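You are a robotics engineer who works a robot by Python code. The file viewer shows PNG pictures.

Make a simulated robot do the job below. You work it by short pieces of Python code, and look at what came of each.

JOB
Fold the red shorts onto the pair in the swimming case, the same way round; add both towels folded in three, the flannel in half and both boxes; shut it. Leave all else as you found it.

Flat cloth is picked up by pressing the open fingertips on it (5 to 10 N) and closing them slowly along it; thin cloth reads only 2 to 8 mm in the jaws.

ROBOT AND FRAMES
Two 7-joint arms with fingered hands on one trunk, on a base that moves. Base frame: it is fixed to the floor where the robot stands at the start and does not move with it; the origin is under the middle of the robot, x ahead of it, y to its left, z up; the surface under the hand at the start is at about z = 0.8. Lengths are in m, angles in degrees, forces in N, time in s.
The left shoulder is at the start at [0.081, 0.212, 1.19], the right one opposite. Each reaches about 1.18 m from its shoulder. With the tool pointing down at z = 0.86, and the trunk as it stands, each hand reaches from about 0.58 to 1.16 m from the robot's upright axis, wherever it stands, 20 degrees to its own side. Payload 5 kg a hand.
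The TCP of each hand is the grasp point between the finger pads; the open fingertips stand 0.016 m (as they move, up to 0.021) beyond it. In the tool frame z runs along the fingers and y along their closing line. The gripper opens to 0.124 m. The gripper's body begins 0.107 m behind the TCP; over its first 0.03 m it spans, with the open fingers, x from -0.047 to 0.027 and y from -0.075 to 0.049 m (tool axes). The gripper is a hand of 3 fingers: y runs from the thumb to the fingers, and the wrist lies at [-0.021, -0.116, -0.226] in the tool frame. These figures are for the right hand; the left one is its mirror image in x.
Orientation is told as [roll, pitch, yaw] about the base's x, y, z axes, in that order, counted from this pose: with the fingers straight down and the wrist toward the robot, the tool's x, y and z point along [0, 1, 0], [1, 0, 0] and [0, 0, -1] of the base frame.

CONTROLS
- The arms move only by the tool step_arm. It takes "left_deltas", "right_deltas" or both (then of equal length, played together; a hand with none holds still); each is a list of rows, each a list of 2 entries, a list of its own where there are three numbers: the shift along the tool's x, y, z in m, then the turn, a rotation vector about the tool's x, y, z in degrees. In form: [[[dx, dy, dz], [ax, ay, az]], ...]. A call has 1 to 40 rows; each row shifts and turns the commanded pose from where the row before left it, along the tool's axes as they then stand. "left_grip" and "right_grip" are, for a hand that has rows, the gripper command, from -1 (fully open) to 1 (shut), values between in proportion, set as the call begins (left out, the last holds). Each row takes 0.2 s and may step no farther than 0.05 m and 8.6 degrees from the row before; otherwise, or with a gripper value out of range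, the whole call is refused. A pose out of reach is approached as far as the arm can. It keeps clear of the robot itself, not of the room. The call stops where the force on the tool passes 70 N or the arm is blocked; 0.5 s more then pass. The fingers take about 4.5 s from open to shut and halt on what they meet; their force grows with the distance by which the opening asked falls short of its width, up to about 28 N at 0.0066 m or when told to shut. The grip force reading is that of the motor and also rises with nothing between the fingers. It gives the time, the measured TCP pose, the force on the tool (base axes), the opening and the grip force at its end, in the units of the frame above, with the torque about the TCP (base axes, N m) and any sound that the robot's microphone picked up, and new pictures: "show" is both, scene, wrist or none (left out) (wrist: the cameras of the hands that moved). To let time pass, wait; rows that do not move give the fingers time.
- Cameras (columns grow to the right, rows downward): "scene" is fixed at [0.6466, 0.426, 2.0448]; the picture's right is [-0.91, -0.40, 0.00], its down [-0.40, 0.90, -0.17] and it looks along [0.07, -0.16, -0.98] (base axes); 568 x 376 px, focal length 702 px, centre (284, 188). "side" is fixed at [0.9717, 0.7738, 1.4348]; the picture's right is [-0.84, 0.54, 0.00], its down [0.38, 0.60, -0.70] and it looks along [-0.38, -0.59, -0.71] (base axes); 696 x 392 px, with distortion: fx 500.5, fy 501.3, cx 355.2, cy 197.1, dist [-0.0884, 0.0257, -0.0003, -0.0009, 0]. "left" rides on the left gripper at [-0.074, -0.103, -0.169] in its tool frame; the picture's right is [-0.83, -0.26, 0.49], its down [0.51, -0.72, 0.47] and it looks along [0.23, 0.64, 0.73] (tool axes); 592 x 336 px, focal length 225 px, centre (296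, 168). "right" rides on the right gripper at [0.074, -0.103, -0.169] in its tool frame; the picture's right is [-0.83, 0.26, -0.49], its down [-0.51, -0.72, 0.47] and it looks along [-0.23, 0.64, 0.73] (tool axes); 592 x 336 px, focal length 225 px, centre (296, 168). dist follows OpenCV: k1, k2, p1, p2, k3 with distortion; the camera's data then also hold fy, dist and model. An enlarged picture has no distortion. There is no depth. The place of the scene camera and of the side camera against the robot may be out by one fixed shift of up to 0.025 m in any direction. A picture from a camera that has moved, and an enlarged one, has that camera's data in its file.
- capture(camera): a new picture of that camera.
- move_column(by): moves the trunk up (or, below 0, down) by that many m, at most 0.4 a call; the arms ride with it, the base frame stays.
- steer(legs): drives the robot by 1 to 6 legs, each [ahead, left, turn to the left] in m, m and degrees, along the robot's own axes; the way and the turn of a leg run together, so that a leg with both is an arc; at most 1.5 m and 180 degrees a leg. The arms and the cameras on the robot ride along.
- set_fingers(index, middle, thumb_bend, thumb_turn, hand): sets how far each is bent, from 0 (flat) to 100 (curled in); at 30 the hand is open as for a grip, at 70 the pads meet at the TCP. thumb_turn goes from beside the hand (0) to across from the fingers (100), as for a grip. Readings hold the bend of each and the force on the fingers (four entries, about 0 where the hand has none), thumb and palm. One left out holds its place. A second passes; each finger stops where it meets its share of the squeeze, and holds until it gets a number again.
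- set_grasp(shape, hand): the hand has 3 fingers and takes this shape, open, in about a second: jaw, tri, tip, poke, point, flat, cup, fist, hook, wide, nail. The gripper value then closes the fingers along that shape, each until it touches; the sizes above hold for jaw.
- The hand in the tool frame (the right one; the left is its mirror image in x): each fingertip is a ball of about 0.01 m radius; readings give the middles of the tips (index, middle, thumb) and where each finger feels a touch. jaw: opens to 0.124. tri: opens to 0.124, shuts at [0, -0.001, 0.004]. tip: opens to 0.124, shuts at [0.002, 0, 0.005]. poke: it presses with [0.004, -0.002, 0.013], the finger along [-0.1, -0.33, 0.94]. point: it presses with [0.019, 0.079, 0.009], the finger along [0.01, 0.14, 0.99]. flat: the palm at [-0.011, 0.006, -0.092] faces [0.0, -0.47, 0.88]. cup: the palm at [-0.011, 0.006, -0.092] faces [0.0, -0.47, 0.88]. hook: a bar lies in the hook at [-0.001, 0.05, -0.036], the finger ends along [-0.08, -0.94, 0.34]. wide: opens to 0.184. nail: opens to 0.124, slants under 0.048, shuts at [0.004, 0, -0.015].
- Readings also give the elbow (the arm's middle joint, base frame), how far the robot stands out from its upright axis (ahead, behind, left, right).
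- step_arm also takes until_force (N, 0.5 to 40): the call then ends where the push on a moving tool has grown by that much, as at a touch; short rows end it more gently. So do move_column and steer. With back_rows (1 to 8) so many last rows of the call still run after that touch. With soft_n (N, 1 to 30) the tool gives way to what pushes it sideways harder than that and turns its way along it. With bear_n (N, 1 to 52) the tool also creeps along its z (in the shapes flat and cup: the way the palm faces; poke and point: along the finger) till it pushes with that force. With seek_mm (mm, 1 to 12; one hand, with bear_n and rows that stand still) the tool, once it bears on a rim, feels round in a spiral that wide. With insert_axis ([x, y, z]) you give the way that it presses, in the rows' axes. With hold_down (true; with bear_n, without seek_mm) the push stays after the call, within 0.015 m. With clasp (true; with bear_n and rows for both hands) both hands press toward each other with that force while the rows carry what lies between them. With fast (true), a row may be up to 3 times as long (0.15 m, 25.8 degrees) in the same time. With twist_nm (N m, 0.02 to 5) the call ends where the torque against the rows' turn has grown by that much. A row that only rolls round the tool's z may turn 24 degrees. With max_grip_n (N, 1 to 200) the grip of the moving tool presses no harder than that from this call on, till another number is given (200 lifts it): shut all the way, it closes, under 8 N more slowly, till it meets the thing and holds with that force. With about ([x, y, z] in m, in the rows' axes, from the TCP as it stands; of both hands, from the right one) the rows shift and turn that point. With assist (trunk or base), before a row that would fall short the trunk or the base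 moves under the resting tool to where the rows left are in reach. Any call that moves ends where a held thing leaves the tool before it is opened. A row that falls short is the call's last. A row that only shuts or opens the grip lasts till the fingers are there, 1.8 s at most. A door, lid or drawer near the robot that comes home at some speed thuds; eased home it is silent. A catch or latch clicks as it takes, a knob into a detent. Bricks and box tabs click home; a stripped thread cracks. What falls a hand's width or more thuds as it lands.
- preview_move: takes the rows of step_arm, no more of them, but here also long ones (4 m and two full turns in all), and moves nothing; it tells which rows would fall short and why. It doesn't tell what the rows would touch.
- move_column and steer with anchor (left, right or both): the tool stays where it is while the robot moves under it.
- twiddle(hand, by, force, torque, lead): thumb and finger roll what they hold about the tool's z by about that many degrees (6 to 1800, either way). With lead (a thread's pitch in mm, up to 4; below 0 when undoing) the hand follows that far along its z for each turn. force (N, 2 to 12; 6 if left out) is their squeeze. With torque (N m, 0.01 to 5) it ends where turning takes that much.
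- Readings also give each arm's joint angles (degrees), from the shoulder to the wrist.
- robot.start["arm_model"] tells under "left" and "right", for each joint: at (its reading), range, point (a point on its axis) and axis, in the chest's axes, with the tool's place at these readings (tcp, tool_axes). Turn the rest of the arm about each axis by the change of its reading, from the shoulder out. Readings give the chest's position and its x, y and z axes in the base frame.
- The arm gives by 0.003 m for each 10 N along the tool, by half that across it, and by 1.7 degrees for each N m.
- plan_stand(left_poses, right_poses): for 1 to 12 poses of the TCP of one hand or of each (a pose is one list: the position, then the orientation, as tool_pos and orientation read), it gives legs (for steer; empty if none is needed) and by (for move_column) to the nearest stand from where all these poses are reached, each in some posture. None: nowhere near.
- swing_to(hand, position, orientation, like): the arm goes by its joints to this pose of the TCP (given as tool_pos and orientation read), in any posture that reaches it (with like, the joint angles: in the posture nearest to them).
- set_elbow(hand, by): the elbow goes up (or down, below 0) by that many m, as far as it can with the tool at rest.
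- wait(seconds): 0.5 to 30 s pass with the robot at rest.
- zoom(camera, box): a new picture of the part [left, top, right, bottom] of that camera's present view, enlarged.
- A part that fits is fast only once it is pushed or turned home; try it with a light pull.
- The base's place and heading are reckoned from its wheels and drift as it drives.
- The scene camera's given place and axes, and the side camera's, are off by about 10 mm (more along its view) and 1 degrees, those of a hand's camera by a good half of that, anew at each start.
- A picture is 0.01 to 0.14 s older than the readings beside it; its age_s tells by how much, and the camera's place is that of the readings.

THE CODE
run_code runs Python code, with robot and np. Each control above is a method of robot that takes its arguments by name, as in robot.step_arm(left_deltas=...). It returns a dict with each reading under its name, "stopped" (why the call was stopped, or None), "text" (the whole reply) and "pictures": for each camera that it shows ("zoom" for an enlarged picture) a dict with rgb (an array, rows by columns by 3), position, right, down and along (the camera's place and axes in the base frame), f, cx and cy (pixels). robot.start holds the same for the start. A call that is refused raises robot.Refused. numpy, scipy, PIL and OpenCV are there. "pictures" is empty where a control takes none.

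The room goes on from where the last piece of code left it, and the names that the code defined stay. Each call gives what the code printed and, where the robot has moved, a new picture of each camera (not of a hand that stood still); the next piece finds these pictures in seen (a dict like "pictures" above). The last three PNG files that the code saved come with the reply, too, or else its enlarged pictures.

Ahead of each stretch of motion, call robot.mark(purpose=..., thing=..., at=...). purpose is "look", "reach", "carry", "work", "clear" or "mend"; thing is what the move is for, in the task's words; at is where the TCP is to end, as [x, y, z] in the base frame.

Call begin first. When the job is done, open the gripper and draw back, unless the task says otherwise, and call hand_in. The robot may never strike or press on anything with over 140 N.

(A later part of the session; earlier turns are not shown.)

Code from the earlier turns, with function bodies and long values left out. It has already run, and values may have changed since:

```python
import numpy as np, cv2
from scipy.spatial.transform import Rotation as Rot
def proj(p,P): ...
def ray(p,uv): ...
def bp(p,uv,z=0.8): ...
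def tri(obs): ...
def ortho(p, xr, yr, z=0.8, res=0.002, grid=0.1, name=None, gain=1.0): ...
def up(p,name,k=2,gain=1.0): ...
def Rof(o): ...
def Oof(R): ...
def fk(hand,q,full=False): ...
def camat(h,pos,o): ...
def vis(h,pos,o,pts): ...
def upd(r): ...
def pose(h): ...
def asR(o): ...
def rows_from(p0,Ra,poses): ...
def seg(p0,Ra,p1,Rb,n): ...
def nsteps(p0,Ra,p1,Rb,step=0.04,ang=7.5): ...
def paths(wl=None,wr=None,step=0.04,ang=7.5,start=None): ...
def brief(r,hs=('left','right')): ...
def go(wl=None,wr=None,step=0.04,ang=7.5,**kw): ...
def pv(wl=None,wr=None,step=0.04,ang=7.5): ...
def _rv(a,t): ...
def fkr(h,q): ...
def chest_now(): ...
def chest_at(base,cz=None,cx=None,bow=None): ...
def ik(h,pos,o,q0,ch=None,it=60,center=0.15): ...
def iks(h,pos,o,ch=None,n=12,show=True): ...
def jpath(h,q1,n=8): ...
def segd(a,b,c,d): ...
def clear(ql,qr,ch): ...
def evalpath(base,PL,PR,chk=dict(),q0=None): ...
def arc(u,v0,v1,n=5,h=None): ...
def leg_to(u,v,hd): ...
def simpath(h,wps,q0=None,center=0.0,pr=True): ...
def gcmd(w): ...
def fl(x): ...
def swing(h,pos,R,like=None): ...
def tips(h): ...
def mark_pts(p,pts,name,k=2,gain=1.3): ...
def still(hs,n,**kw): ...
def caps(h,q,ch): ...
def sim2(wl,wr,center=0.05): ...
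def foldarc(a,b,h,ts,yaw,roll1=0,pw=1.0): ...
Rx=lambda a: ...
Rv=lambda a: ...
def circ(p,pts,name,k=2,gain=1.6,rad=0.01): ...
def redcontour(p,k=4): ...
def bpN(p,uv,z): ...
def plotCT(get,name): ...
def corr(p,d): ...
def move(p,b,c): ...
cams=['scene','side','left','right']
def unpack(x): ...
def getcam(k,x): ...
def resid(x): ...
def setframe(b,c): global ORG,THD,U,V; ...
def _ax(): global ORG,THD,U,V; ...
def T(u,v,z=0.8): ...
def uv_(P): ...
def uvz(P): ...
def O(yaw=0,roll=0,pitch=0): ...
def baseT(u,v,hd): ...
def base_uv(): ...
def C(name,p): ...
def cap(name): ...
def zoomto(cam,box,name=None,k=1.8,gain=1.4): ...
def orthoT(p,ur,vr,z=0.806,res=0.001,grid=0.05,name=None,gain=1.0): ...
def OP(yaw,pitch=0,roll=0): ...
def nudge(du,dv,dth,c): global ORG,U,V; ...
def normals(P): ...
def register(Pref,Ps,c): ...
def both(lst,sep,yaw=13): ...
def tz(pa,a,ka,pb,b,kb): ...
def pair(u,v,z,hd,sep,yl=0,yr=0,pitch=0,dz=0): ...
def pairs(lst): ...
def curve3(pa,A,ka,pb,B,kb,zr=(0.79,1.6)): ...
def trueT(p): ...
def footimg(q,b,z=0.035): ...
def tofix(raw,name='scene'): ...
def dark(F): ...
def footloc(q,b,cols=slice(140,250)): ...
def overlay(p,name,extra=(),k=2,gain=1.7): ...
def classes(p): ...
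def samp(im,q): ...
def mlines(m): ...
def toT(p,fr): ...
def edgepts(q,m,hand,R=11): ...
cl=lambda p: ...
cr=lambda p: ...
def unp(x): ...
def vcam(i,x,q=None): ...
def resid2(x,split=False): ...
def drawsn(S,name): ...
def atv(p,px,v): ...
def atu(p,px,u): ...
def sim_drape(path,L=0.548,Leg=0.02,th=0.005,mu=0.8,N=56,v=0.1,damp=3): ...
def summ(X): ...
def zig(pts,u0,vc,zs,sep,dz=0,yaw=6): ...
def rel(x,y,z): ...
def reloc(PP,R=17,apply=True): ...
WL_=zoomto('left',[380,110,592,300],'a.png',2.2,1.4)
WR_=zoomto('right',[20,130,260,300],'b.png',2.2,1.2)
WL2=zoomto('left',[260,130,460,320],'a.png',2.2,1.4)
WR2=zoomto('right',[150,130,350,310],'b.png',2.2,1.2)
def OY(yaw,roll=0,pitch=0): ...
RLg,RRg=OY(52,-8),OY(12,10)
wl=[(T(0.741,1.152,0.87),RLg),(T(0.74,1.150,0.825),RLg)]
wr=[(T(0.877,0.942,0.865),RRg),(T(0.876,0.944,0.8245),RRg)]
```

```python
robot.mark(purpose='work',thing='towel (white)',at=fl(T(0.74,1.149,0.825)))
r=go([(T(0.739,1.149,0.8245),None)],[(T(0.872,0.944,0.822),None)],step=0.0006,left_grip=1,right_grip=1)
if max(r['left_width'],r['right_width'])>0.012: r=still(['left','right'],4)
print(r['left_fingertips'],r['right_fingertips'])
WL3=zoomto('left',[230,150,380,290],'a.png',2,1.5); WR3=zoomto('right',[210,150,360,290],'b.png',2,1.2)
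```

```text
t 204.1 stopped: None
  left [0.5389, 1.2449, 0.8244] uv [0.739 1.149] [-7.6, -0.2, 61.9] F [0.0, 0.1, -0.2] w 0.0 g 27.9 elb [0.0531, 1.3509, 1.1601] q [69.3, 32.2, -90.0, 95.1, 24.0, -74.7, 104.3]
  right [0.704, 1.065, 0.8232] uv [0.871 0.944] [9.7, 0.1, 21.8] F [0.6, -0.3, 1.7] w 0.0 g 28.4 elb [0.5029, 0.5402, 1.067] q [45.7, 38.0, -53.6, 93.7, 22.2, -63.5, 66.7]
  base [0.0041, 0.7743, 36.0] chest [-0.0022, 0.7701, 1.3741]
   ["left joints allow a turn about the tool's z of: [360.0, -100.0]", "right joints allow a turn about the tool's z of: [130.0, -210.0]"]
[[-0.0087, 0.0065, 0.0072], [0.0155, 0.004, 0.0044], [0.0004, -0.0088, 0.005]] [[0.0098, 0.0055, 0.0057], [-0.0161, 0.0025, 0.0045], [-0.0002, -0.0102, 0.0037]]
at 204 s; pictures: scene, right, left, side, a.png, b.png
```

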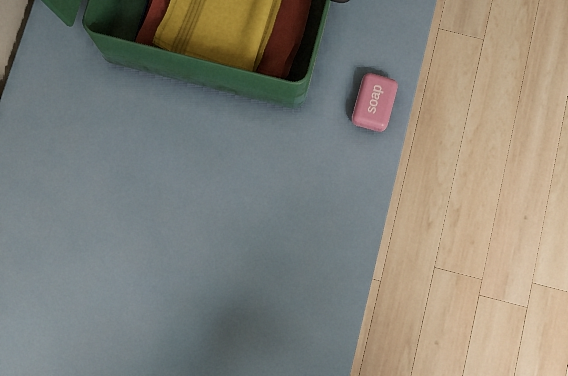

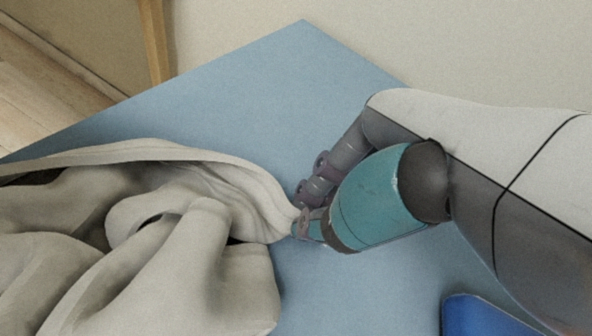

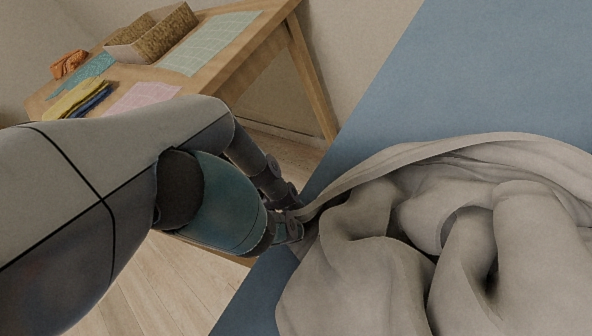

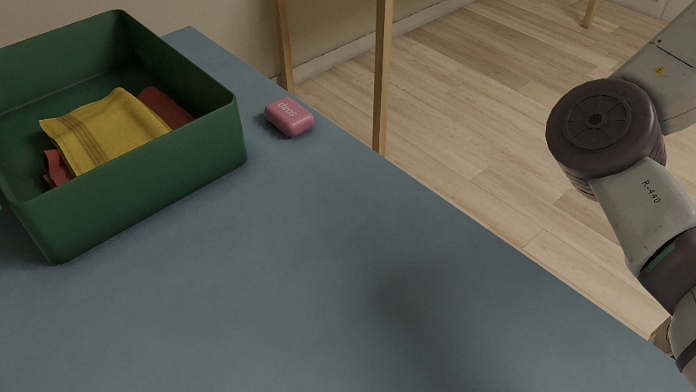

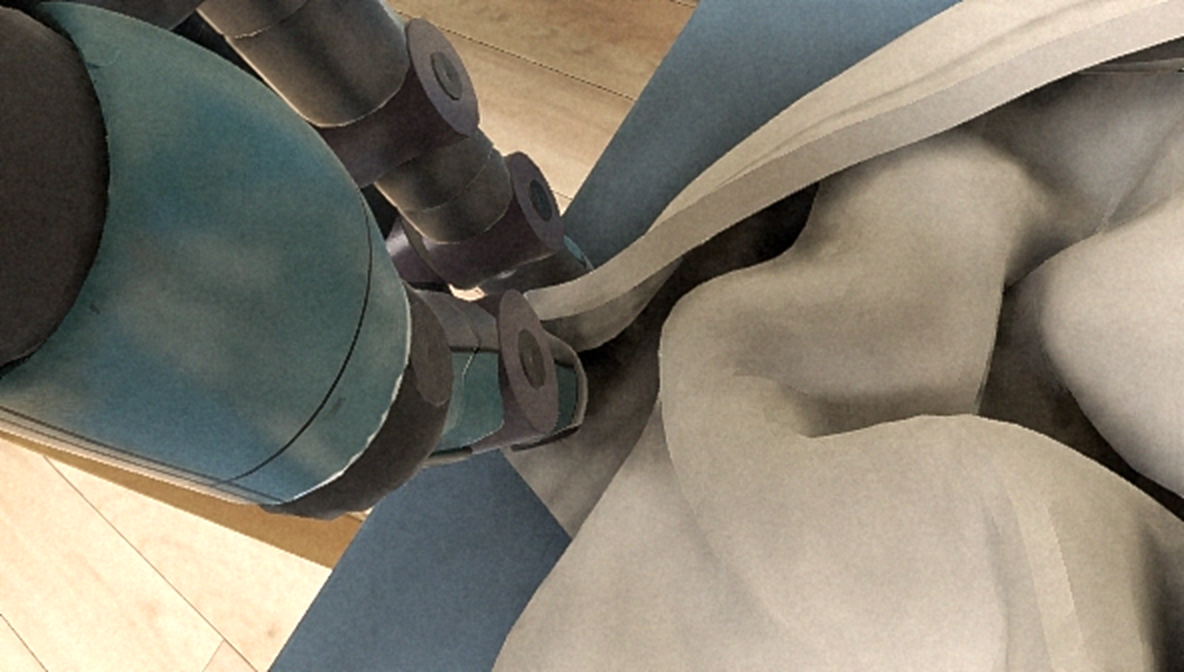

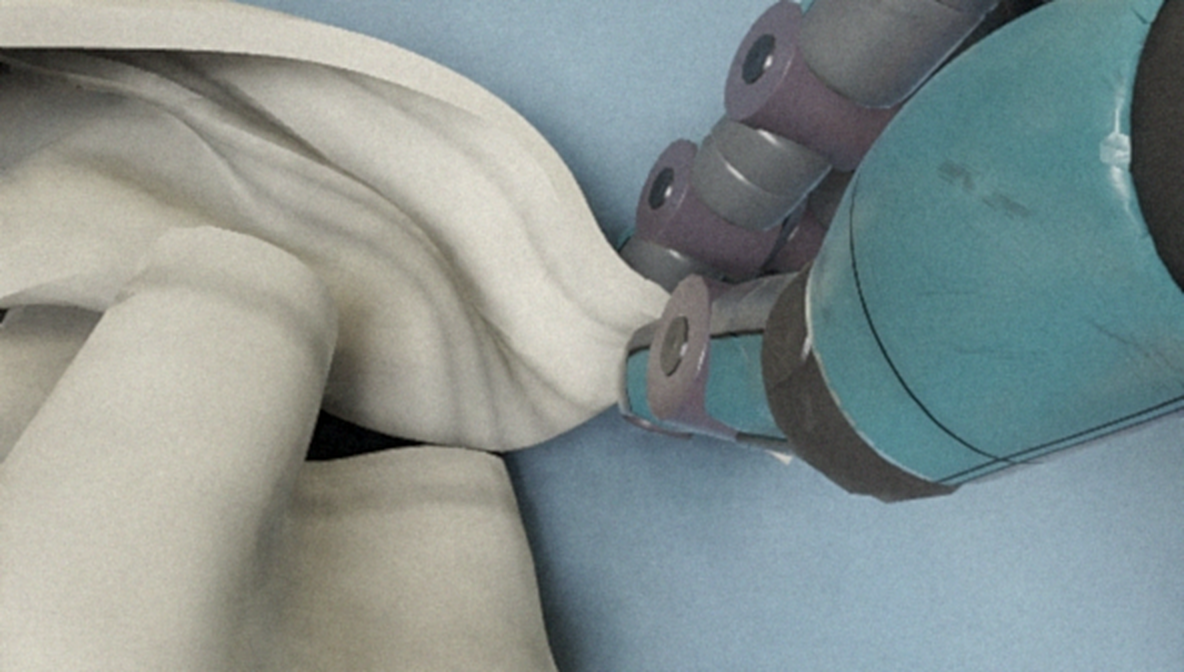

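```python
robot.mark(purpose='carry',thing='towel (white)',at=fl(T(1.02,-0.11,0.92)))
wl,wr=pairs([(0.812,1.043,0.89,32,0.248,8,-8),(0.83,1.03,1.05,30,0.255,-4,5),(0.85,1.0,1.25,28,0.26,-6,6,-5)])
sim2(wl,wr); pv(wl,wr)
r=go(wl,wr,step=[0.018,0.025,0.03],ang=5)
```

```text
L [ 76.  33. -90.  98.  31. -77.  89.] e0.000 m38 [0.29 1.35] 1.2 | R [ 53.  41. -57.  97.  28. -69.  53.] e0.000 m46 [0.62 0.46] 1.11 clr 0.023
L [ 86.  35. -85. 103.  44. -76.  71.] e0.000 m39 [0.3  1.37] 1.28 | R [ 64.  47. -54. 103.  46. -74.  38.] e0.000 m41 [0.65 0.43] 1.19 clr 0.073
L [100.  33. -79. 104.  55. -83.  65.] e0.000 m32 [0.32 1.36] 1.38 | R [ 78.  51. -50. 106.  56. -83.  37.] e0.000 m32 [0.67 0.42] 1.28 clr 0.084
14 rows: every row is in reach
left fingertips at the last pose, as now bent (base frame): [[0.604, 1.217, 1.245], [0.589, 1.235, 1.247], [0.586, 1.216, 1.245]]
right fingertips at the last pose, as now bent (base frame): [[0.75, 1.024, 1.244], [0.766, 1.003, 1.246], [0.746, 1.006, 1.244]]
t 208.9 stopped: None
  left [0.5933, 1.2201, 1.25] uv [0.788 1.116] [0.3, -5.0, 31.7] F [0.1, 0.2, -0.2] w 0.0 g 28.0 elb [0.092, 1.387, 1.3841] q [99.8, 32.9, -79.7, 103.8, 54.9, -82.9, 65.5]
  right [0.7517, 1.0117, 1.25] uv [0.909 0.884] [-0.4, -5.0, 43.6] F [0.2, 0.0, -0.5] w 0.0 g 27.6 elb [0.5959, 0.5171, 1.262] q [75.5, 49.3, -46.4, 105.9, 54.7, -84.6, 35.4]
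  base [0.004, 0.7743, 36.0] chest [-0.0024, 0.7698, 1.3745]
   ["left joints allow a turn about the tool's z of: [210.0, -140.0]", "right joints allow a turn about the tool's z of: [140.0, -190.0]"]
at 209 s; pictures: scene, right, left, side
```

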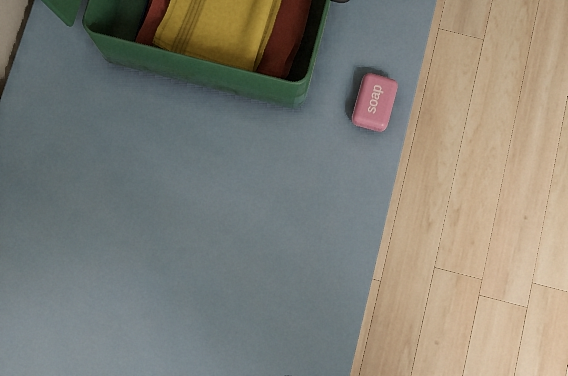

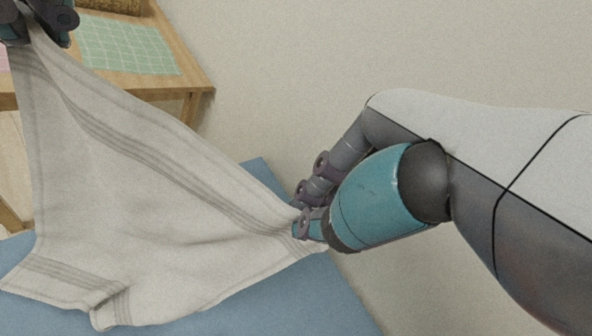

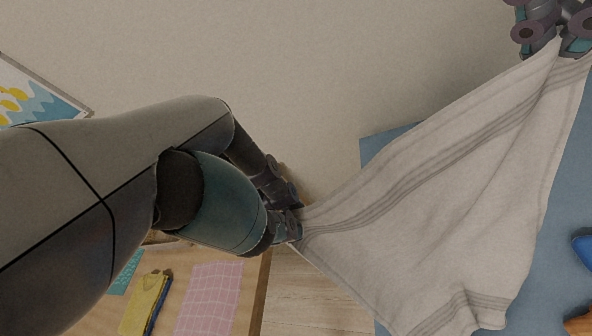

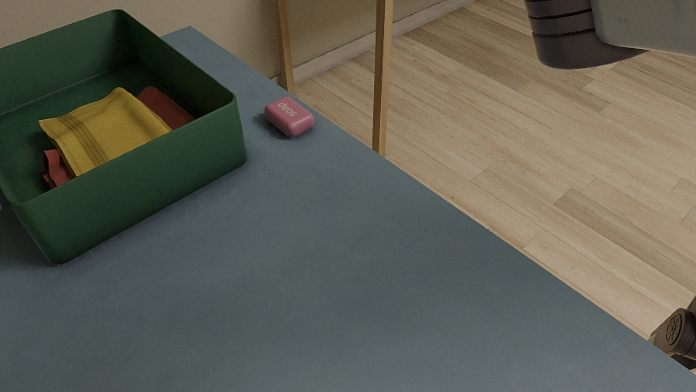

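```python
wl,wr=pairs([(0.86,0.99,1.40,27,0.263,-6,6,-8),(0.86,0.98,1.54,26.3,0.266,-6,6,-12)])
sim2(wl,wr)
r=go(wl,wr,step=0.03,ang=5)
```

```text
L [111.  29. -77.  98.  63. -87.  60.] e0.000 m28 [0.34 1.34] 1.47 | R [ 90.  48. -47. 100.  61. -91.  33.] e0.000 m24 [0.69 0.44] 1.34 clr 0.087
L [121.  26. -75.  89.  68. -89.  55.] e0.000 m26 [0.34 1.31] 1.55 | R [105.  46. -50.  93.  64. -95.  31.] e0.000 m20 [0.69 0.46] 1.43 clr 0.090
t 213.3 stopped: None
  left [0.6079, 1.2054, 1.5401] uv [0.8   1.099] [1.3, -11.9, 29.7] F [0.1, -0.2, -0.6] w 0.0 g 28.5 elb [0.123, 1.339, 1.532] q [118.9, 25.3, -71.3, 89.5, 65.7, -91.2, 53.8]
  right [0.7648, 0.9914, 1.5399] uv [0.919 0.861] [-1.4, -12.1, 42.2] F [-0.1, -0.1, -0.4] w 0.0 g 27.7 elb [0.6171, 0.5809, 1.405] q [100.4, 42.7, -42.3, 93.2, 59.9, -99.0, 28.5]
  base [0.0041, 0.7743, 36.0] chest [-0.0013, 0.7704, 1.3737]
   ["left joints allow a turn about the tool's z of: [130.0, -120.0]", "right joints allow a turn about the tool's z of: [140.0, -120.0]"]
at 213 s; pictures: scene, right, left, side
```

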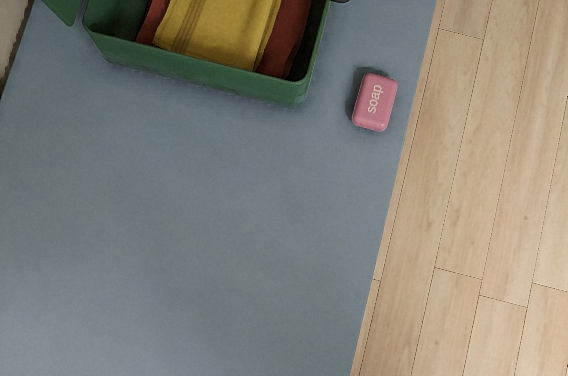

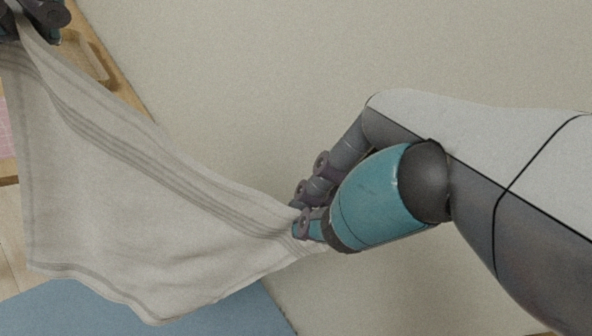

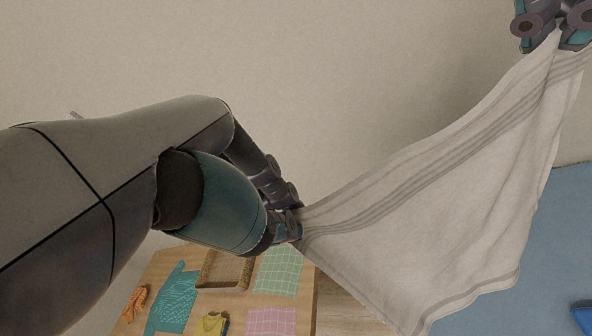

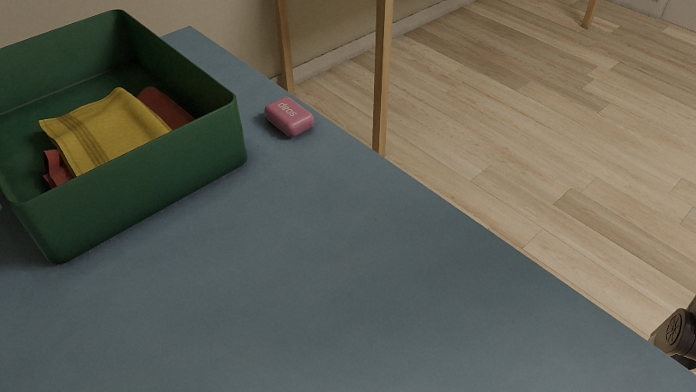

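```python
lg=leg_to(0.2,-0.13,0); print(lg)
r=upd(robot.steer(legs=[lg])); brief(r); print(base_uv())
P16={k:cap(k) for k in cams}
reloc(P16); print(base_uv())
P16={k:cap(k) for k in cams}
overlay(P16['left'],'a.png',gain=1.8); overlay(P16['right'],'b.png',gain=1.4); za=zoomto('side',[20,0,260,200],'c.png',1.6,1.6)
```

```text
[-0.14151513010430253, -0.9051029207223972, -26.29402612890223]
t 224.7 stopped: None
  left [0.9435, 0.0207, 1.5404] uv [ 0.931 -0.126] [1.4, -11.9, 1.5] F [-0.1, -0.1, -0.7] w 0.0 g 27.9 elb [0.579, 0.3691, 1.5319] q [118.9, 25.3, -71.3, 89.4, 65.7, -91.2, 53.7]
  right [0.9797, -0.2421, 1.5396] uv [ 0.923 -0.391] [-1.4, -12.1, 13.9] F [0.2, -0.2, -0.6] w 0.0 g 28.4 elb [0.6549, -0.5339, 1.4041] q [100.4, 42.7, -42.2, 93.2, 59.9, -99.0, 28.5]
  base [0.2044, -0.0731, 7.9] chest [0.2005, -0.0739, 1.3735]
[ 0.187 -0.093 -1.806]
reloc [ 0.0045 -0.0091  1.1253] cost 12.2 [{'tb': 4, 'lt': 16, 'lr': 4}, {'rr': 1, 'll': 2, 'lt': 12}]
[ 0.192 -0.103 -0.681]
at 227 s; pictures: scene, right, left, side, a.png, b.png, c.png
```

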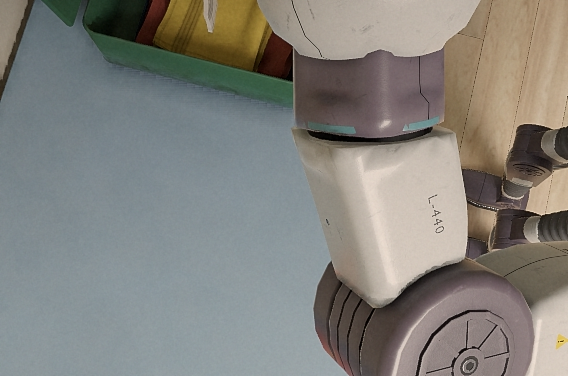

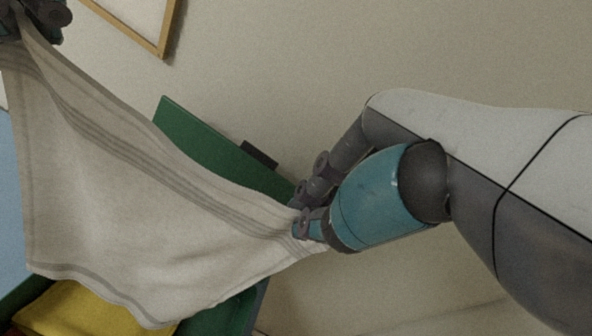

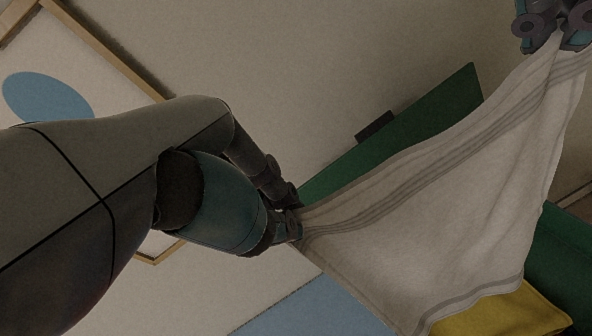

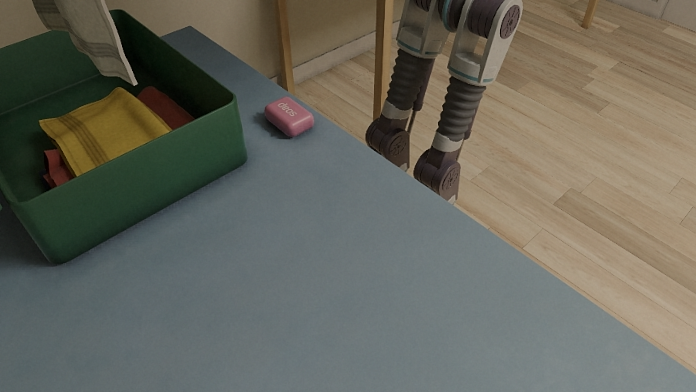

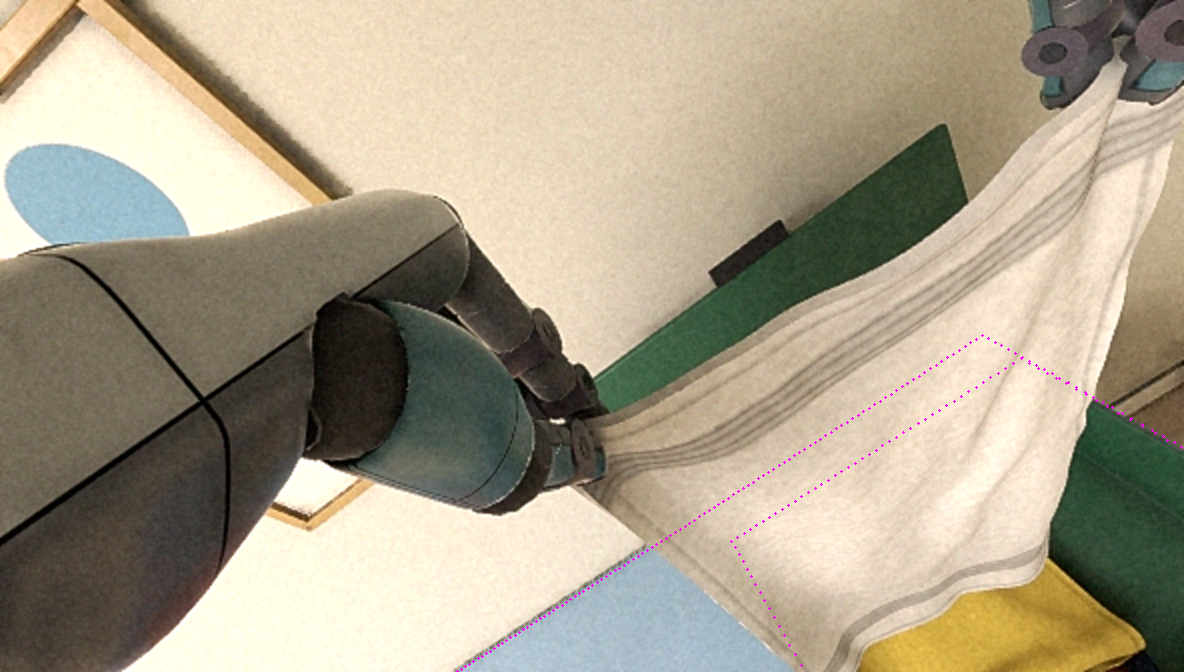

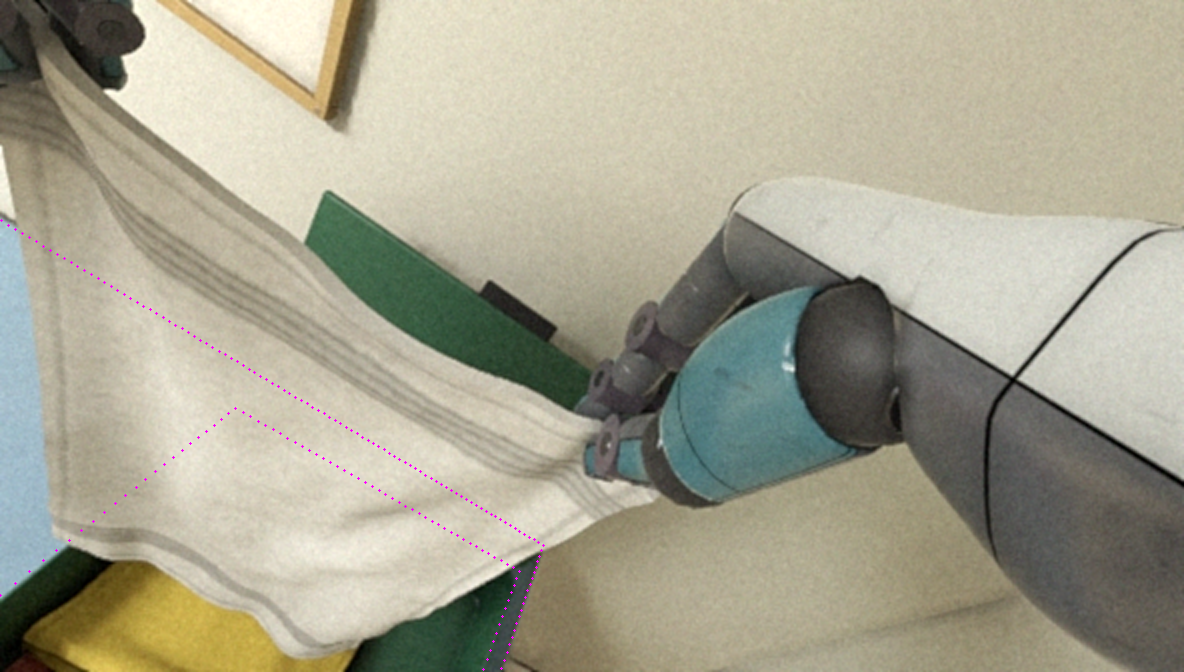

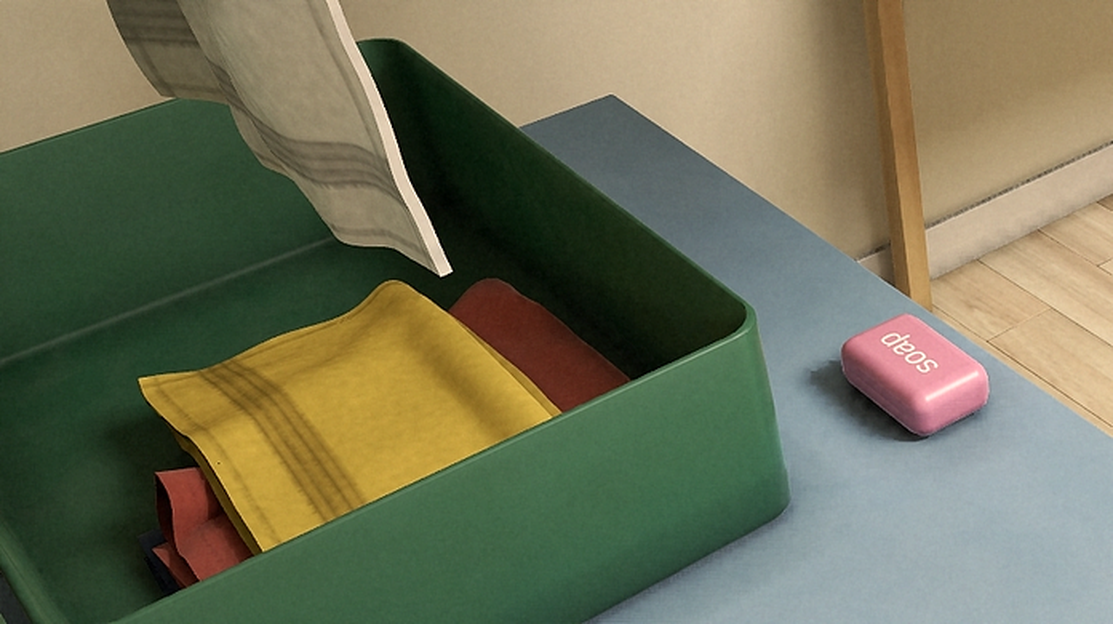

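```python
print(uvz(pose('left')[0]),uvz(pose('right')[0]))
print('BL',tz(P16['scene'],(211,32),1,za,(446,275),1.6),tz(P16['right'],(27,270),1,za,(446,275),1.6))
print('BR',[uvz(bp(P16['left'],(521,286),z)) for z in (0.98,1.0,1.02)],[atv(za,np.array((162,95))/1.6,v) for v in (-0.37,-0.39,-0.41)])
orthoT(P16['left'],(0.8,1.1),(-0.5,0.0),z=1.0,res=0.0007,name='b.png',gain=1.9);
orthoT(P16['right'],(0.8,1.1),(-0.5,0.0),z=1.0,res=0.0007,name='c.png',gain=1.4);
```

```text
[ 0.936 -0.12   1.54 ] [ 0.933 -0.385  1.54 ]
BL (array([ 0.918, -0.087,  1.031]), [0.0014, 0.0014]) (array([ 0.916, -0.086,  1.032]), [0.0031, 0.0031])
BR [array([ 0.93 , -0.352,  0.98 ]), array([ 0.926, -0.347,  1.   ]), array([ 0.922, -0.342,  1.02 ])] [array([ 0.957, -0.37 ,  1.033]), array([ 0.954, -0.39 ,  1.025]), array([ 0.951, -0.41 ,  1.016])]
at 227 s; pictures: b.png, c.png
```

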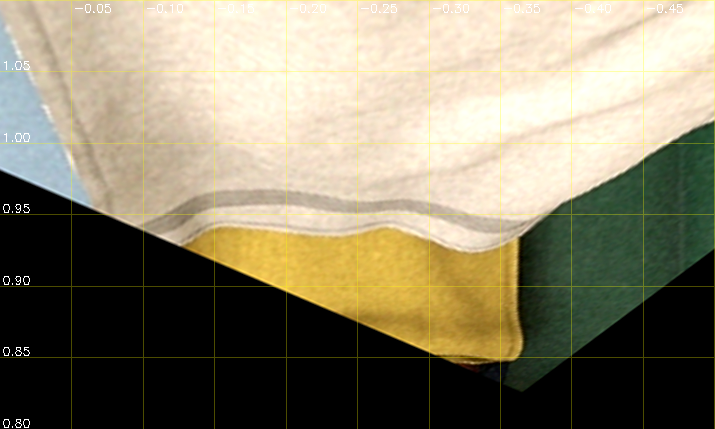

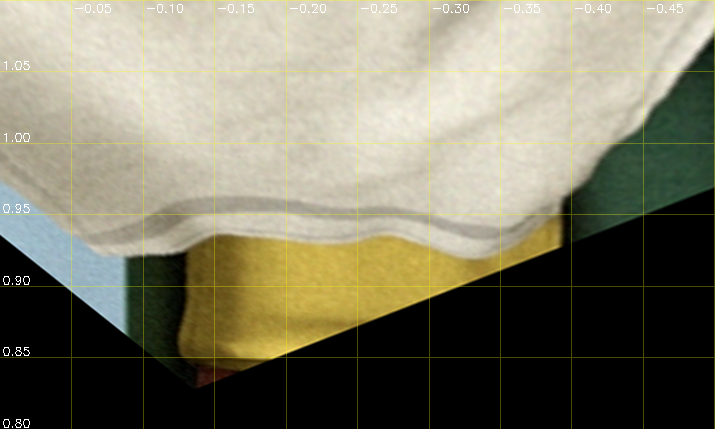

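```python
L_=0.51
ZA=[(0.01,L_+0.1,-6),(-0.008,L_+0.01,0),(0.002,L_-0.006,0),(0.05,L_-0.024,0),(0.138,L_-0.108,0)]
ZB=[(0.138,L_-0.145,0),(0.097,L_-0.203,0),(-0.012,L_-0.305,0)]
ZC=[(-0.014,L_-0.345,5),(0.028,0.12,12),(0.105,0.068,24),(0.15,0.042,30)]
wl,wr=zig(ZA+ZB+ZC,0.866,-0.256,0.872,0.268,0.0); sim2(wl,wr,center=0.0); pv(wl,wr)
robot.mark(purpose='work',thing='towel (white)',at=fl(wl[-1][0]))
wl,wr=zig(ZA[:2],0.866,-0.256,0.872,0.268,0.0)
r=go(wl,wr,step=0.011,ang=3)
za=zoomto('side',[20,0,260,200],'a.png',1.6,1.6)
```

```text
L [116.  28. -71.  99.  70. -96.  61.] e0.000 m19 [0.63 0.3 ] 1.51 | R [  95.   48.  -41.  102.   66. -103.   33.] e0.000 m12 [ 0.54 -0.66] 1.37 clr 0.092
L [110.  30. -73. 104.  70. -95.  65.] e0.000 m20 [0.63 0.31] 1.46 | R [  87.   51.  -41.  107.   68. -102.   36.] e0.000 m13 [ 0.52 -0.68] 1.33 clr 0.092
L [109.  30. -74. 104.  69. -94.  65.] e0.000 m21 [0.64 0.31] 1.46 | R [  86.   51.  -42.  107.   66. -100.   35.] e0.000 m15 [ 0.52 -0.67] 1.32 clr 0.092
L [108.  28. -75.  98.  67. -91.  61.] e0.000 m24 [0.64 0.3 ] 1.44 | R [ 86.  48. -44. 100.  63. -97.  32.] e0.000 m18 [ 0.54 -0.66] 1.32 clr 0.092
L [102.  25. -79.  86.  62. -81.  55.] e0.000 m34 [0.66 0.28] 1.4 | R [ 82.  43. -47.  89.  57. -87.  26.] e0.000 m28 [ 0.56 -0.63] 1.29 clr 0.092
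L [100.  26. -80.  87.  60. -79.  56.] e0.000 m36 [0.66 0.28] 1.38 | R [ 79.  44. -48.  90.  56. -85.  27.] e0.000 m30 [ 0.55 -0.63] 1.27 clr 0.092
L [ 96.  29. -82.  96.  56. -79.  63.] e0.000 m36 [0.65 0.3 ] 1.35 | R [ 73.  48. -48.  99.  55. -82.  31.] e0.000 m33 [ 0.51 -0.66] 1.24 clr 0.092
L [ 89.  34. -87. 113.  46. -81.  76.] e0.000 m31 [0.62 0.34] 1.3 | R [ 58.  59. -48. 116.  50. -75.  41.] e0.000 m28 [ 0.42 -0.71] 1.21 clr 0.092
L [ 87.  33. -87. 109.  48. -79.  74.] e0.000 m35 [0.62 0.33] 1.28 | R [ 57.  57. -50. 112.  52. -75.  40.] e0.000 m32 [ 0.43 -0.71] 1.2 clr 0.092
L [ 85.  29. -88.  97.  55. -75.  66.] e0.000 m40 [0.63 0.31] 1.27 | R [ 60.  51. -52. 100.  55. -77.  33.] e0.000 m38 [ 0.47 -0.67] 1.18 clr 0.092
L [ 84.  20. -86.  70.  69. -73.  48.] e0.000 m42 [0.66 0.23] 1.25 | R [ 67.  38. -56.  73.  60. -81.  21.] e0.000 m34 [ 0.55 -0.59] 1.18 clr 0.092
L [ 83.  11. -85.  48.  75. -73.  34.] e0.000 m34 [0.67 0.16] 1.24 | R [ 72.  28. -57.  52.  61. -82.  11.] e0.000 m33 [ 0.6  -0.52] 1.19 clr 0.092
29 rows: every row is in reach
left fingertips at the last pose, as now bent (base frame): [[1.028, 0.02, 0.905], [1.024, 0.045, 0.909], [1.014, 0.029, 0.913]]
right fingertips at the last pose, as now bent (base frame): [[1.062, -0.223, 0.907], [1.068, -0.249, 0.908], [1.054, -0.236, 0.914]]
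t 231.6 stopped: None
  left [0.8673, 0.008, 1.391] uv [ 0.859 -0.121] [0.0, 0.0, 2.7] F [0.0, -0.2, -0.7] w 0.0 g 28.5 elb [0.5799, 0.4021, 1.4609] q [109.8, 29.7, -72.5, 104.1, 69.9, -95.8, 65.2]
  right [0.9077, -0.2574, 1.3914] uv [ 0.86 -0.39] [0.1, 0.1, 14.8] F [0.2, 0.0, -0.4] w 0.0 g 28.3 elb [0.613, -0.5892, 1.3312] q [87.1, 50.8, -41.0, 106.9, 67.6, -101.7, 35.3]
  base [0.2043, -0.0732, 7.9] chest [0.1995, -0.0737, 1.3742]
   ["left joints allow a turn about the tool's z of: [200.0, -140.0]", "right joints allow a turn about the tool's z of: [150.0, -160.0]"]
at 232 s; pictures: scene, right, left, side, a.png
```

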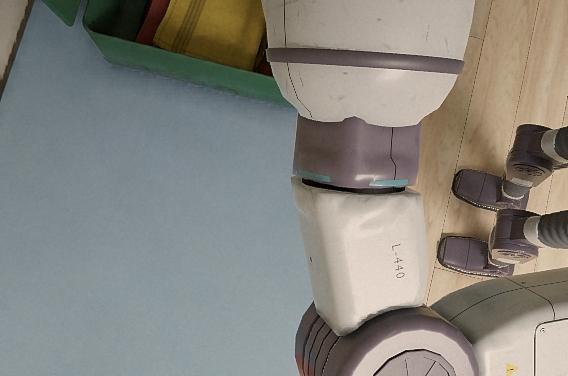

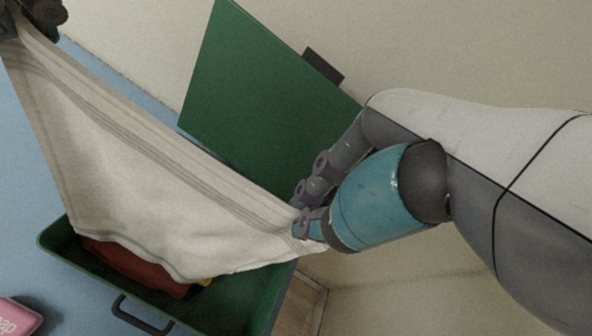

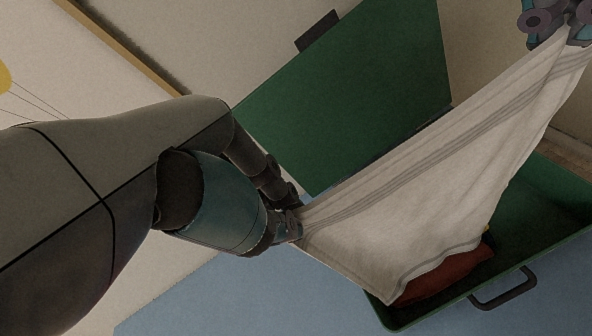

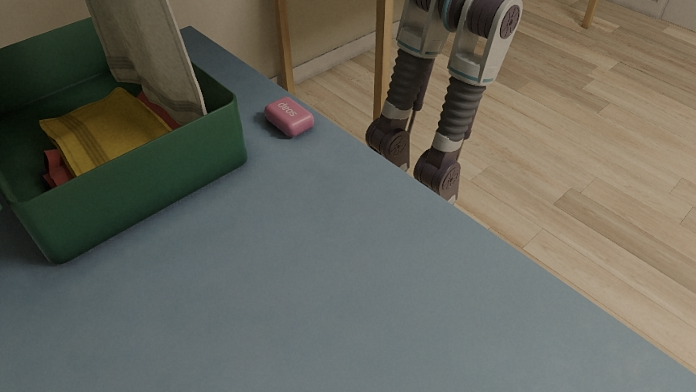

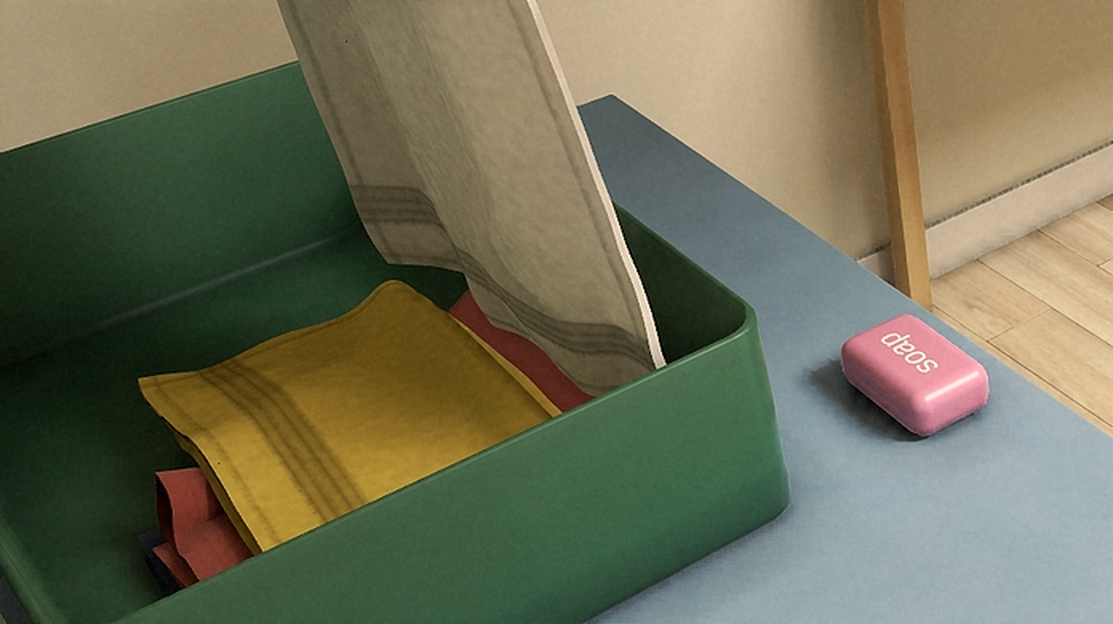

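```python
P17={k:cap(k) for k in cams}; reloc(P17); P17={k:cap(k) for k in cams}
print(uvz(pose('left')[0]),uvz(pose('right')[0]))
za=zoomto('side',[80,20,260,160],'a.png',1.6,1.8)
orthoT(P17['left'],(0.75,1.0),(-0.5,0.0),z=0.882,res=0.0005,name='b.png',gain=1.9);
orthoT(P17['right'],(0.75,1.0),(-0.5,0.0),z=0.882,res=0.0005,name='c.png',gain=1.4);
```

```text
reloc [-0.0012  0.0046 -0.2439] cost 2.11 [{'tb': 16, 'gf': 3, 'lt': 9, 'lr': 3}, {'rl': 1, 'gf': 1, 'll': 10, 'lt': 9}]
[ 0.858 -0.12   1.391] [ 0.857 -0.388  1.391]
at 233 s; pictures: a.png, b.png, c.png
```

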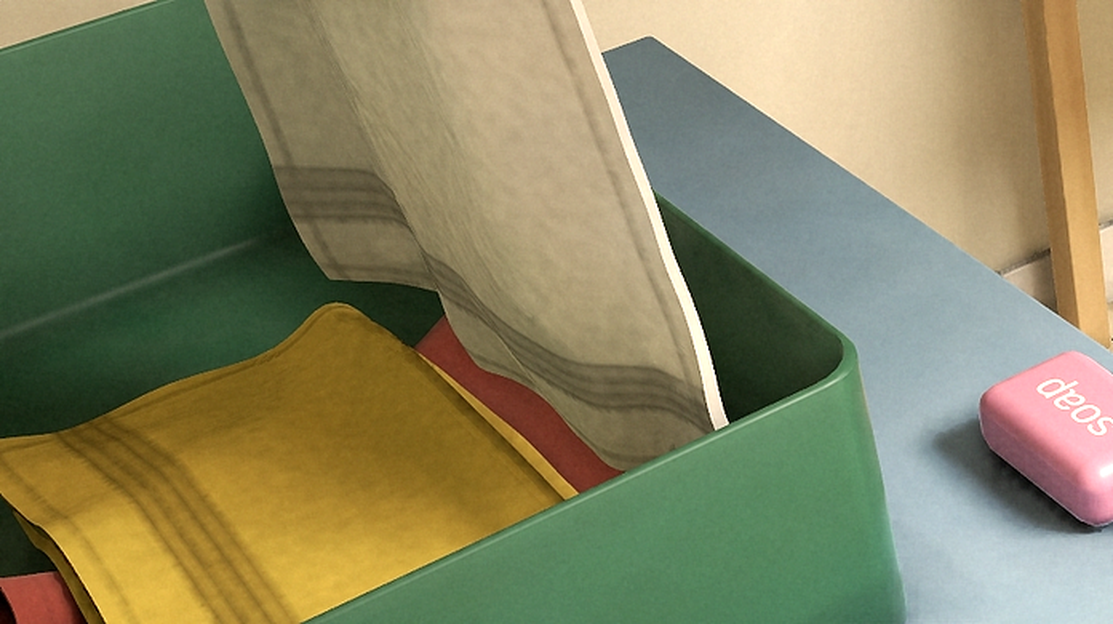

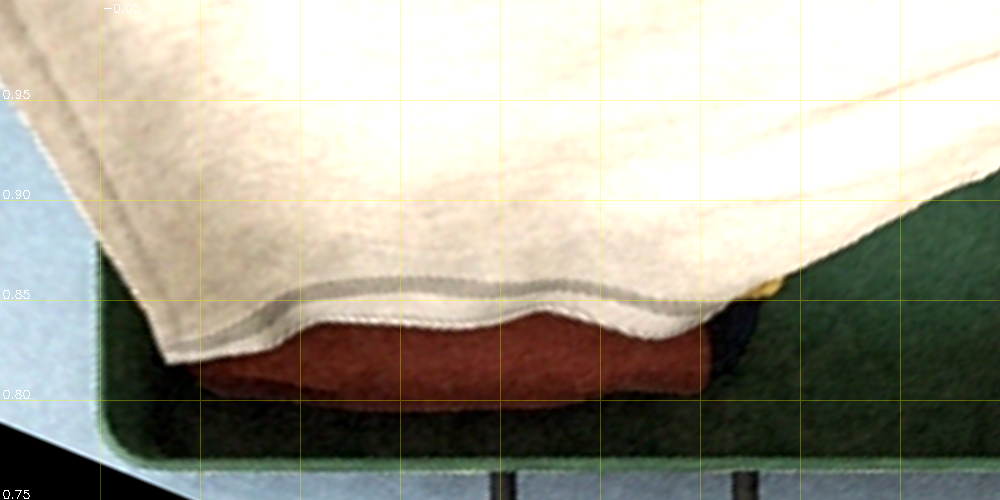

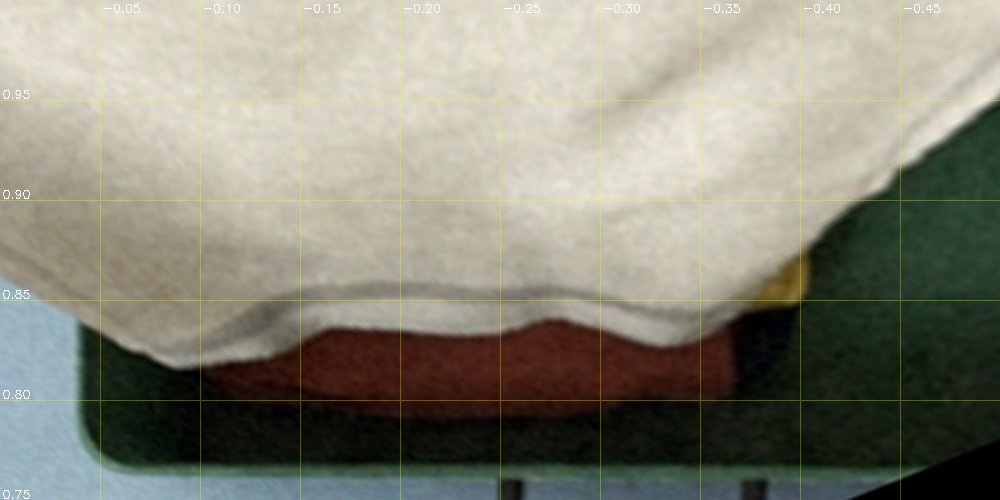

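```python
zs=0.872
wl,wr=pairs([(0.882,-0.261,zs+L_+0.004,-6,0.268,-6,6),(0.892,-0.261,zs+L_-0.008,-6,0.268,-6,6),(0.93,-0.26,zs+L_-0.026,-4,0.268,-6,6),(1.004,-0.258,zs+L_-0.106,0,0.268,-6,6)])
r=go(wl,wr,step=[0.004,0.004,0.007,0.011],ang=2)
P18={k:cap(k) for k in cams}
za=zoomto('side',[20,0,260,200],'a.png',1.6,1.6)
orthoT(P18['left'],(0.75,1.15),(-0.6,0.0),z=0.875,res=0.0007,name='b.png',gain=1.6);
orthoT(P18['right'],(0.75,1.15),(-0.6,0.0),z=0.875,res=0.0007,name='c.png',gain=1.3);
```

```text
t 239.6 stopped: None
  left [1.0119, 0.0245, 1.2766] uv [ 1.003 -0.125] [-0.1, 0.0, 2.4] F [-0.3, 0.1, -0.6] w 0.0 g 28.1 elb [0.611, 0.3658, 1.401] q [102.0, 24.6, -78.3, 85.6, 61.5, -81.5, 54.8]
  right [1.0546, -0.2389, 1.277] uv [ 1.005 -0.392] [0.0, -0.2, 14.4] F [0.1, -0.1, -0.7] w 0.0 g 28.0 elb [0.6469, -0.5339, 1.288] q [82.4, 42.9, -47.0, 88.2, 57.1, -87.0, 25.6]
  base [0.2043, -0.0732, 7.9] chest [0.1992, -0.0738, 1.3741]
   ["left joints allow a turn about the tool's z of: [130.0, -120.0]", "right joints allow a turn about the tool's z of: [150.0, -110.0]"]
at 240 s; pictures: scene, right, left, side, a.png, b.png, c.png
```

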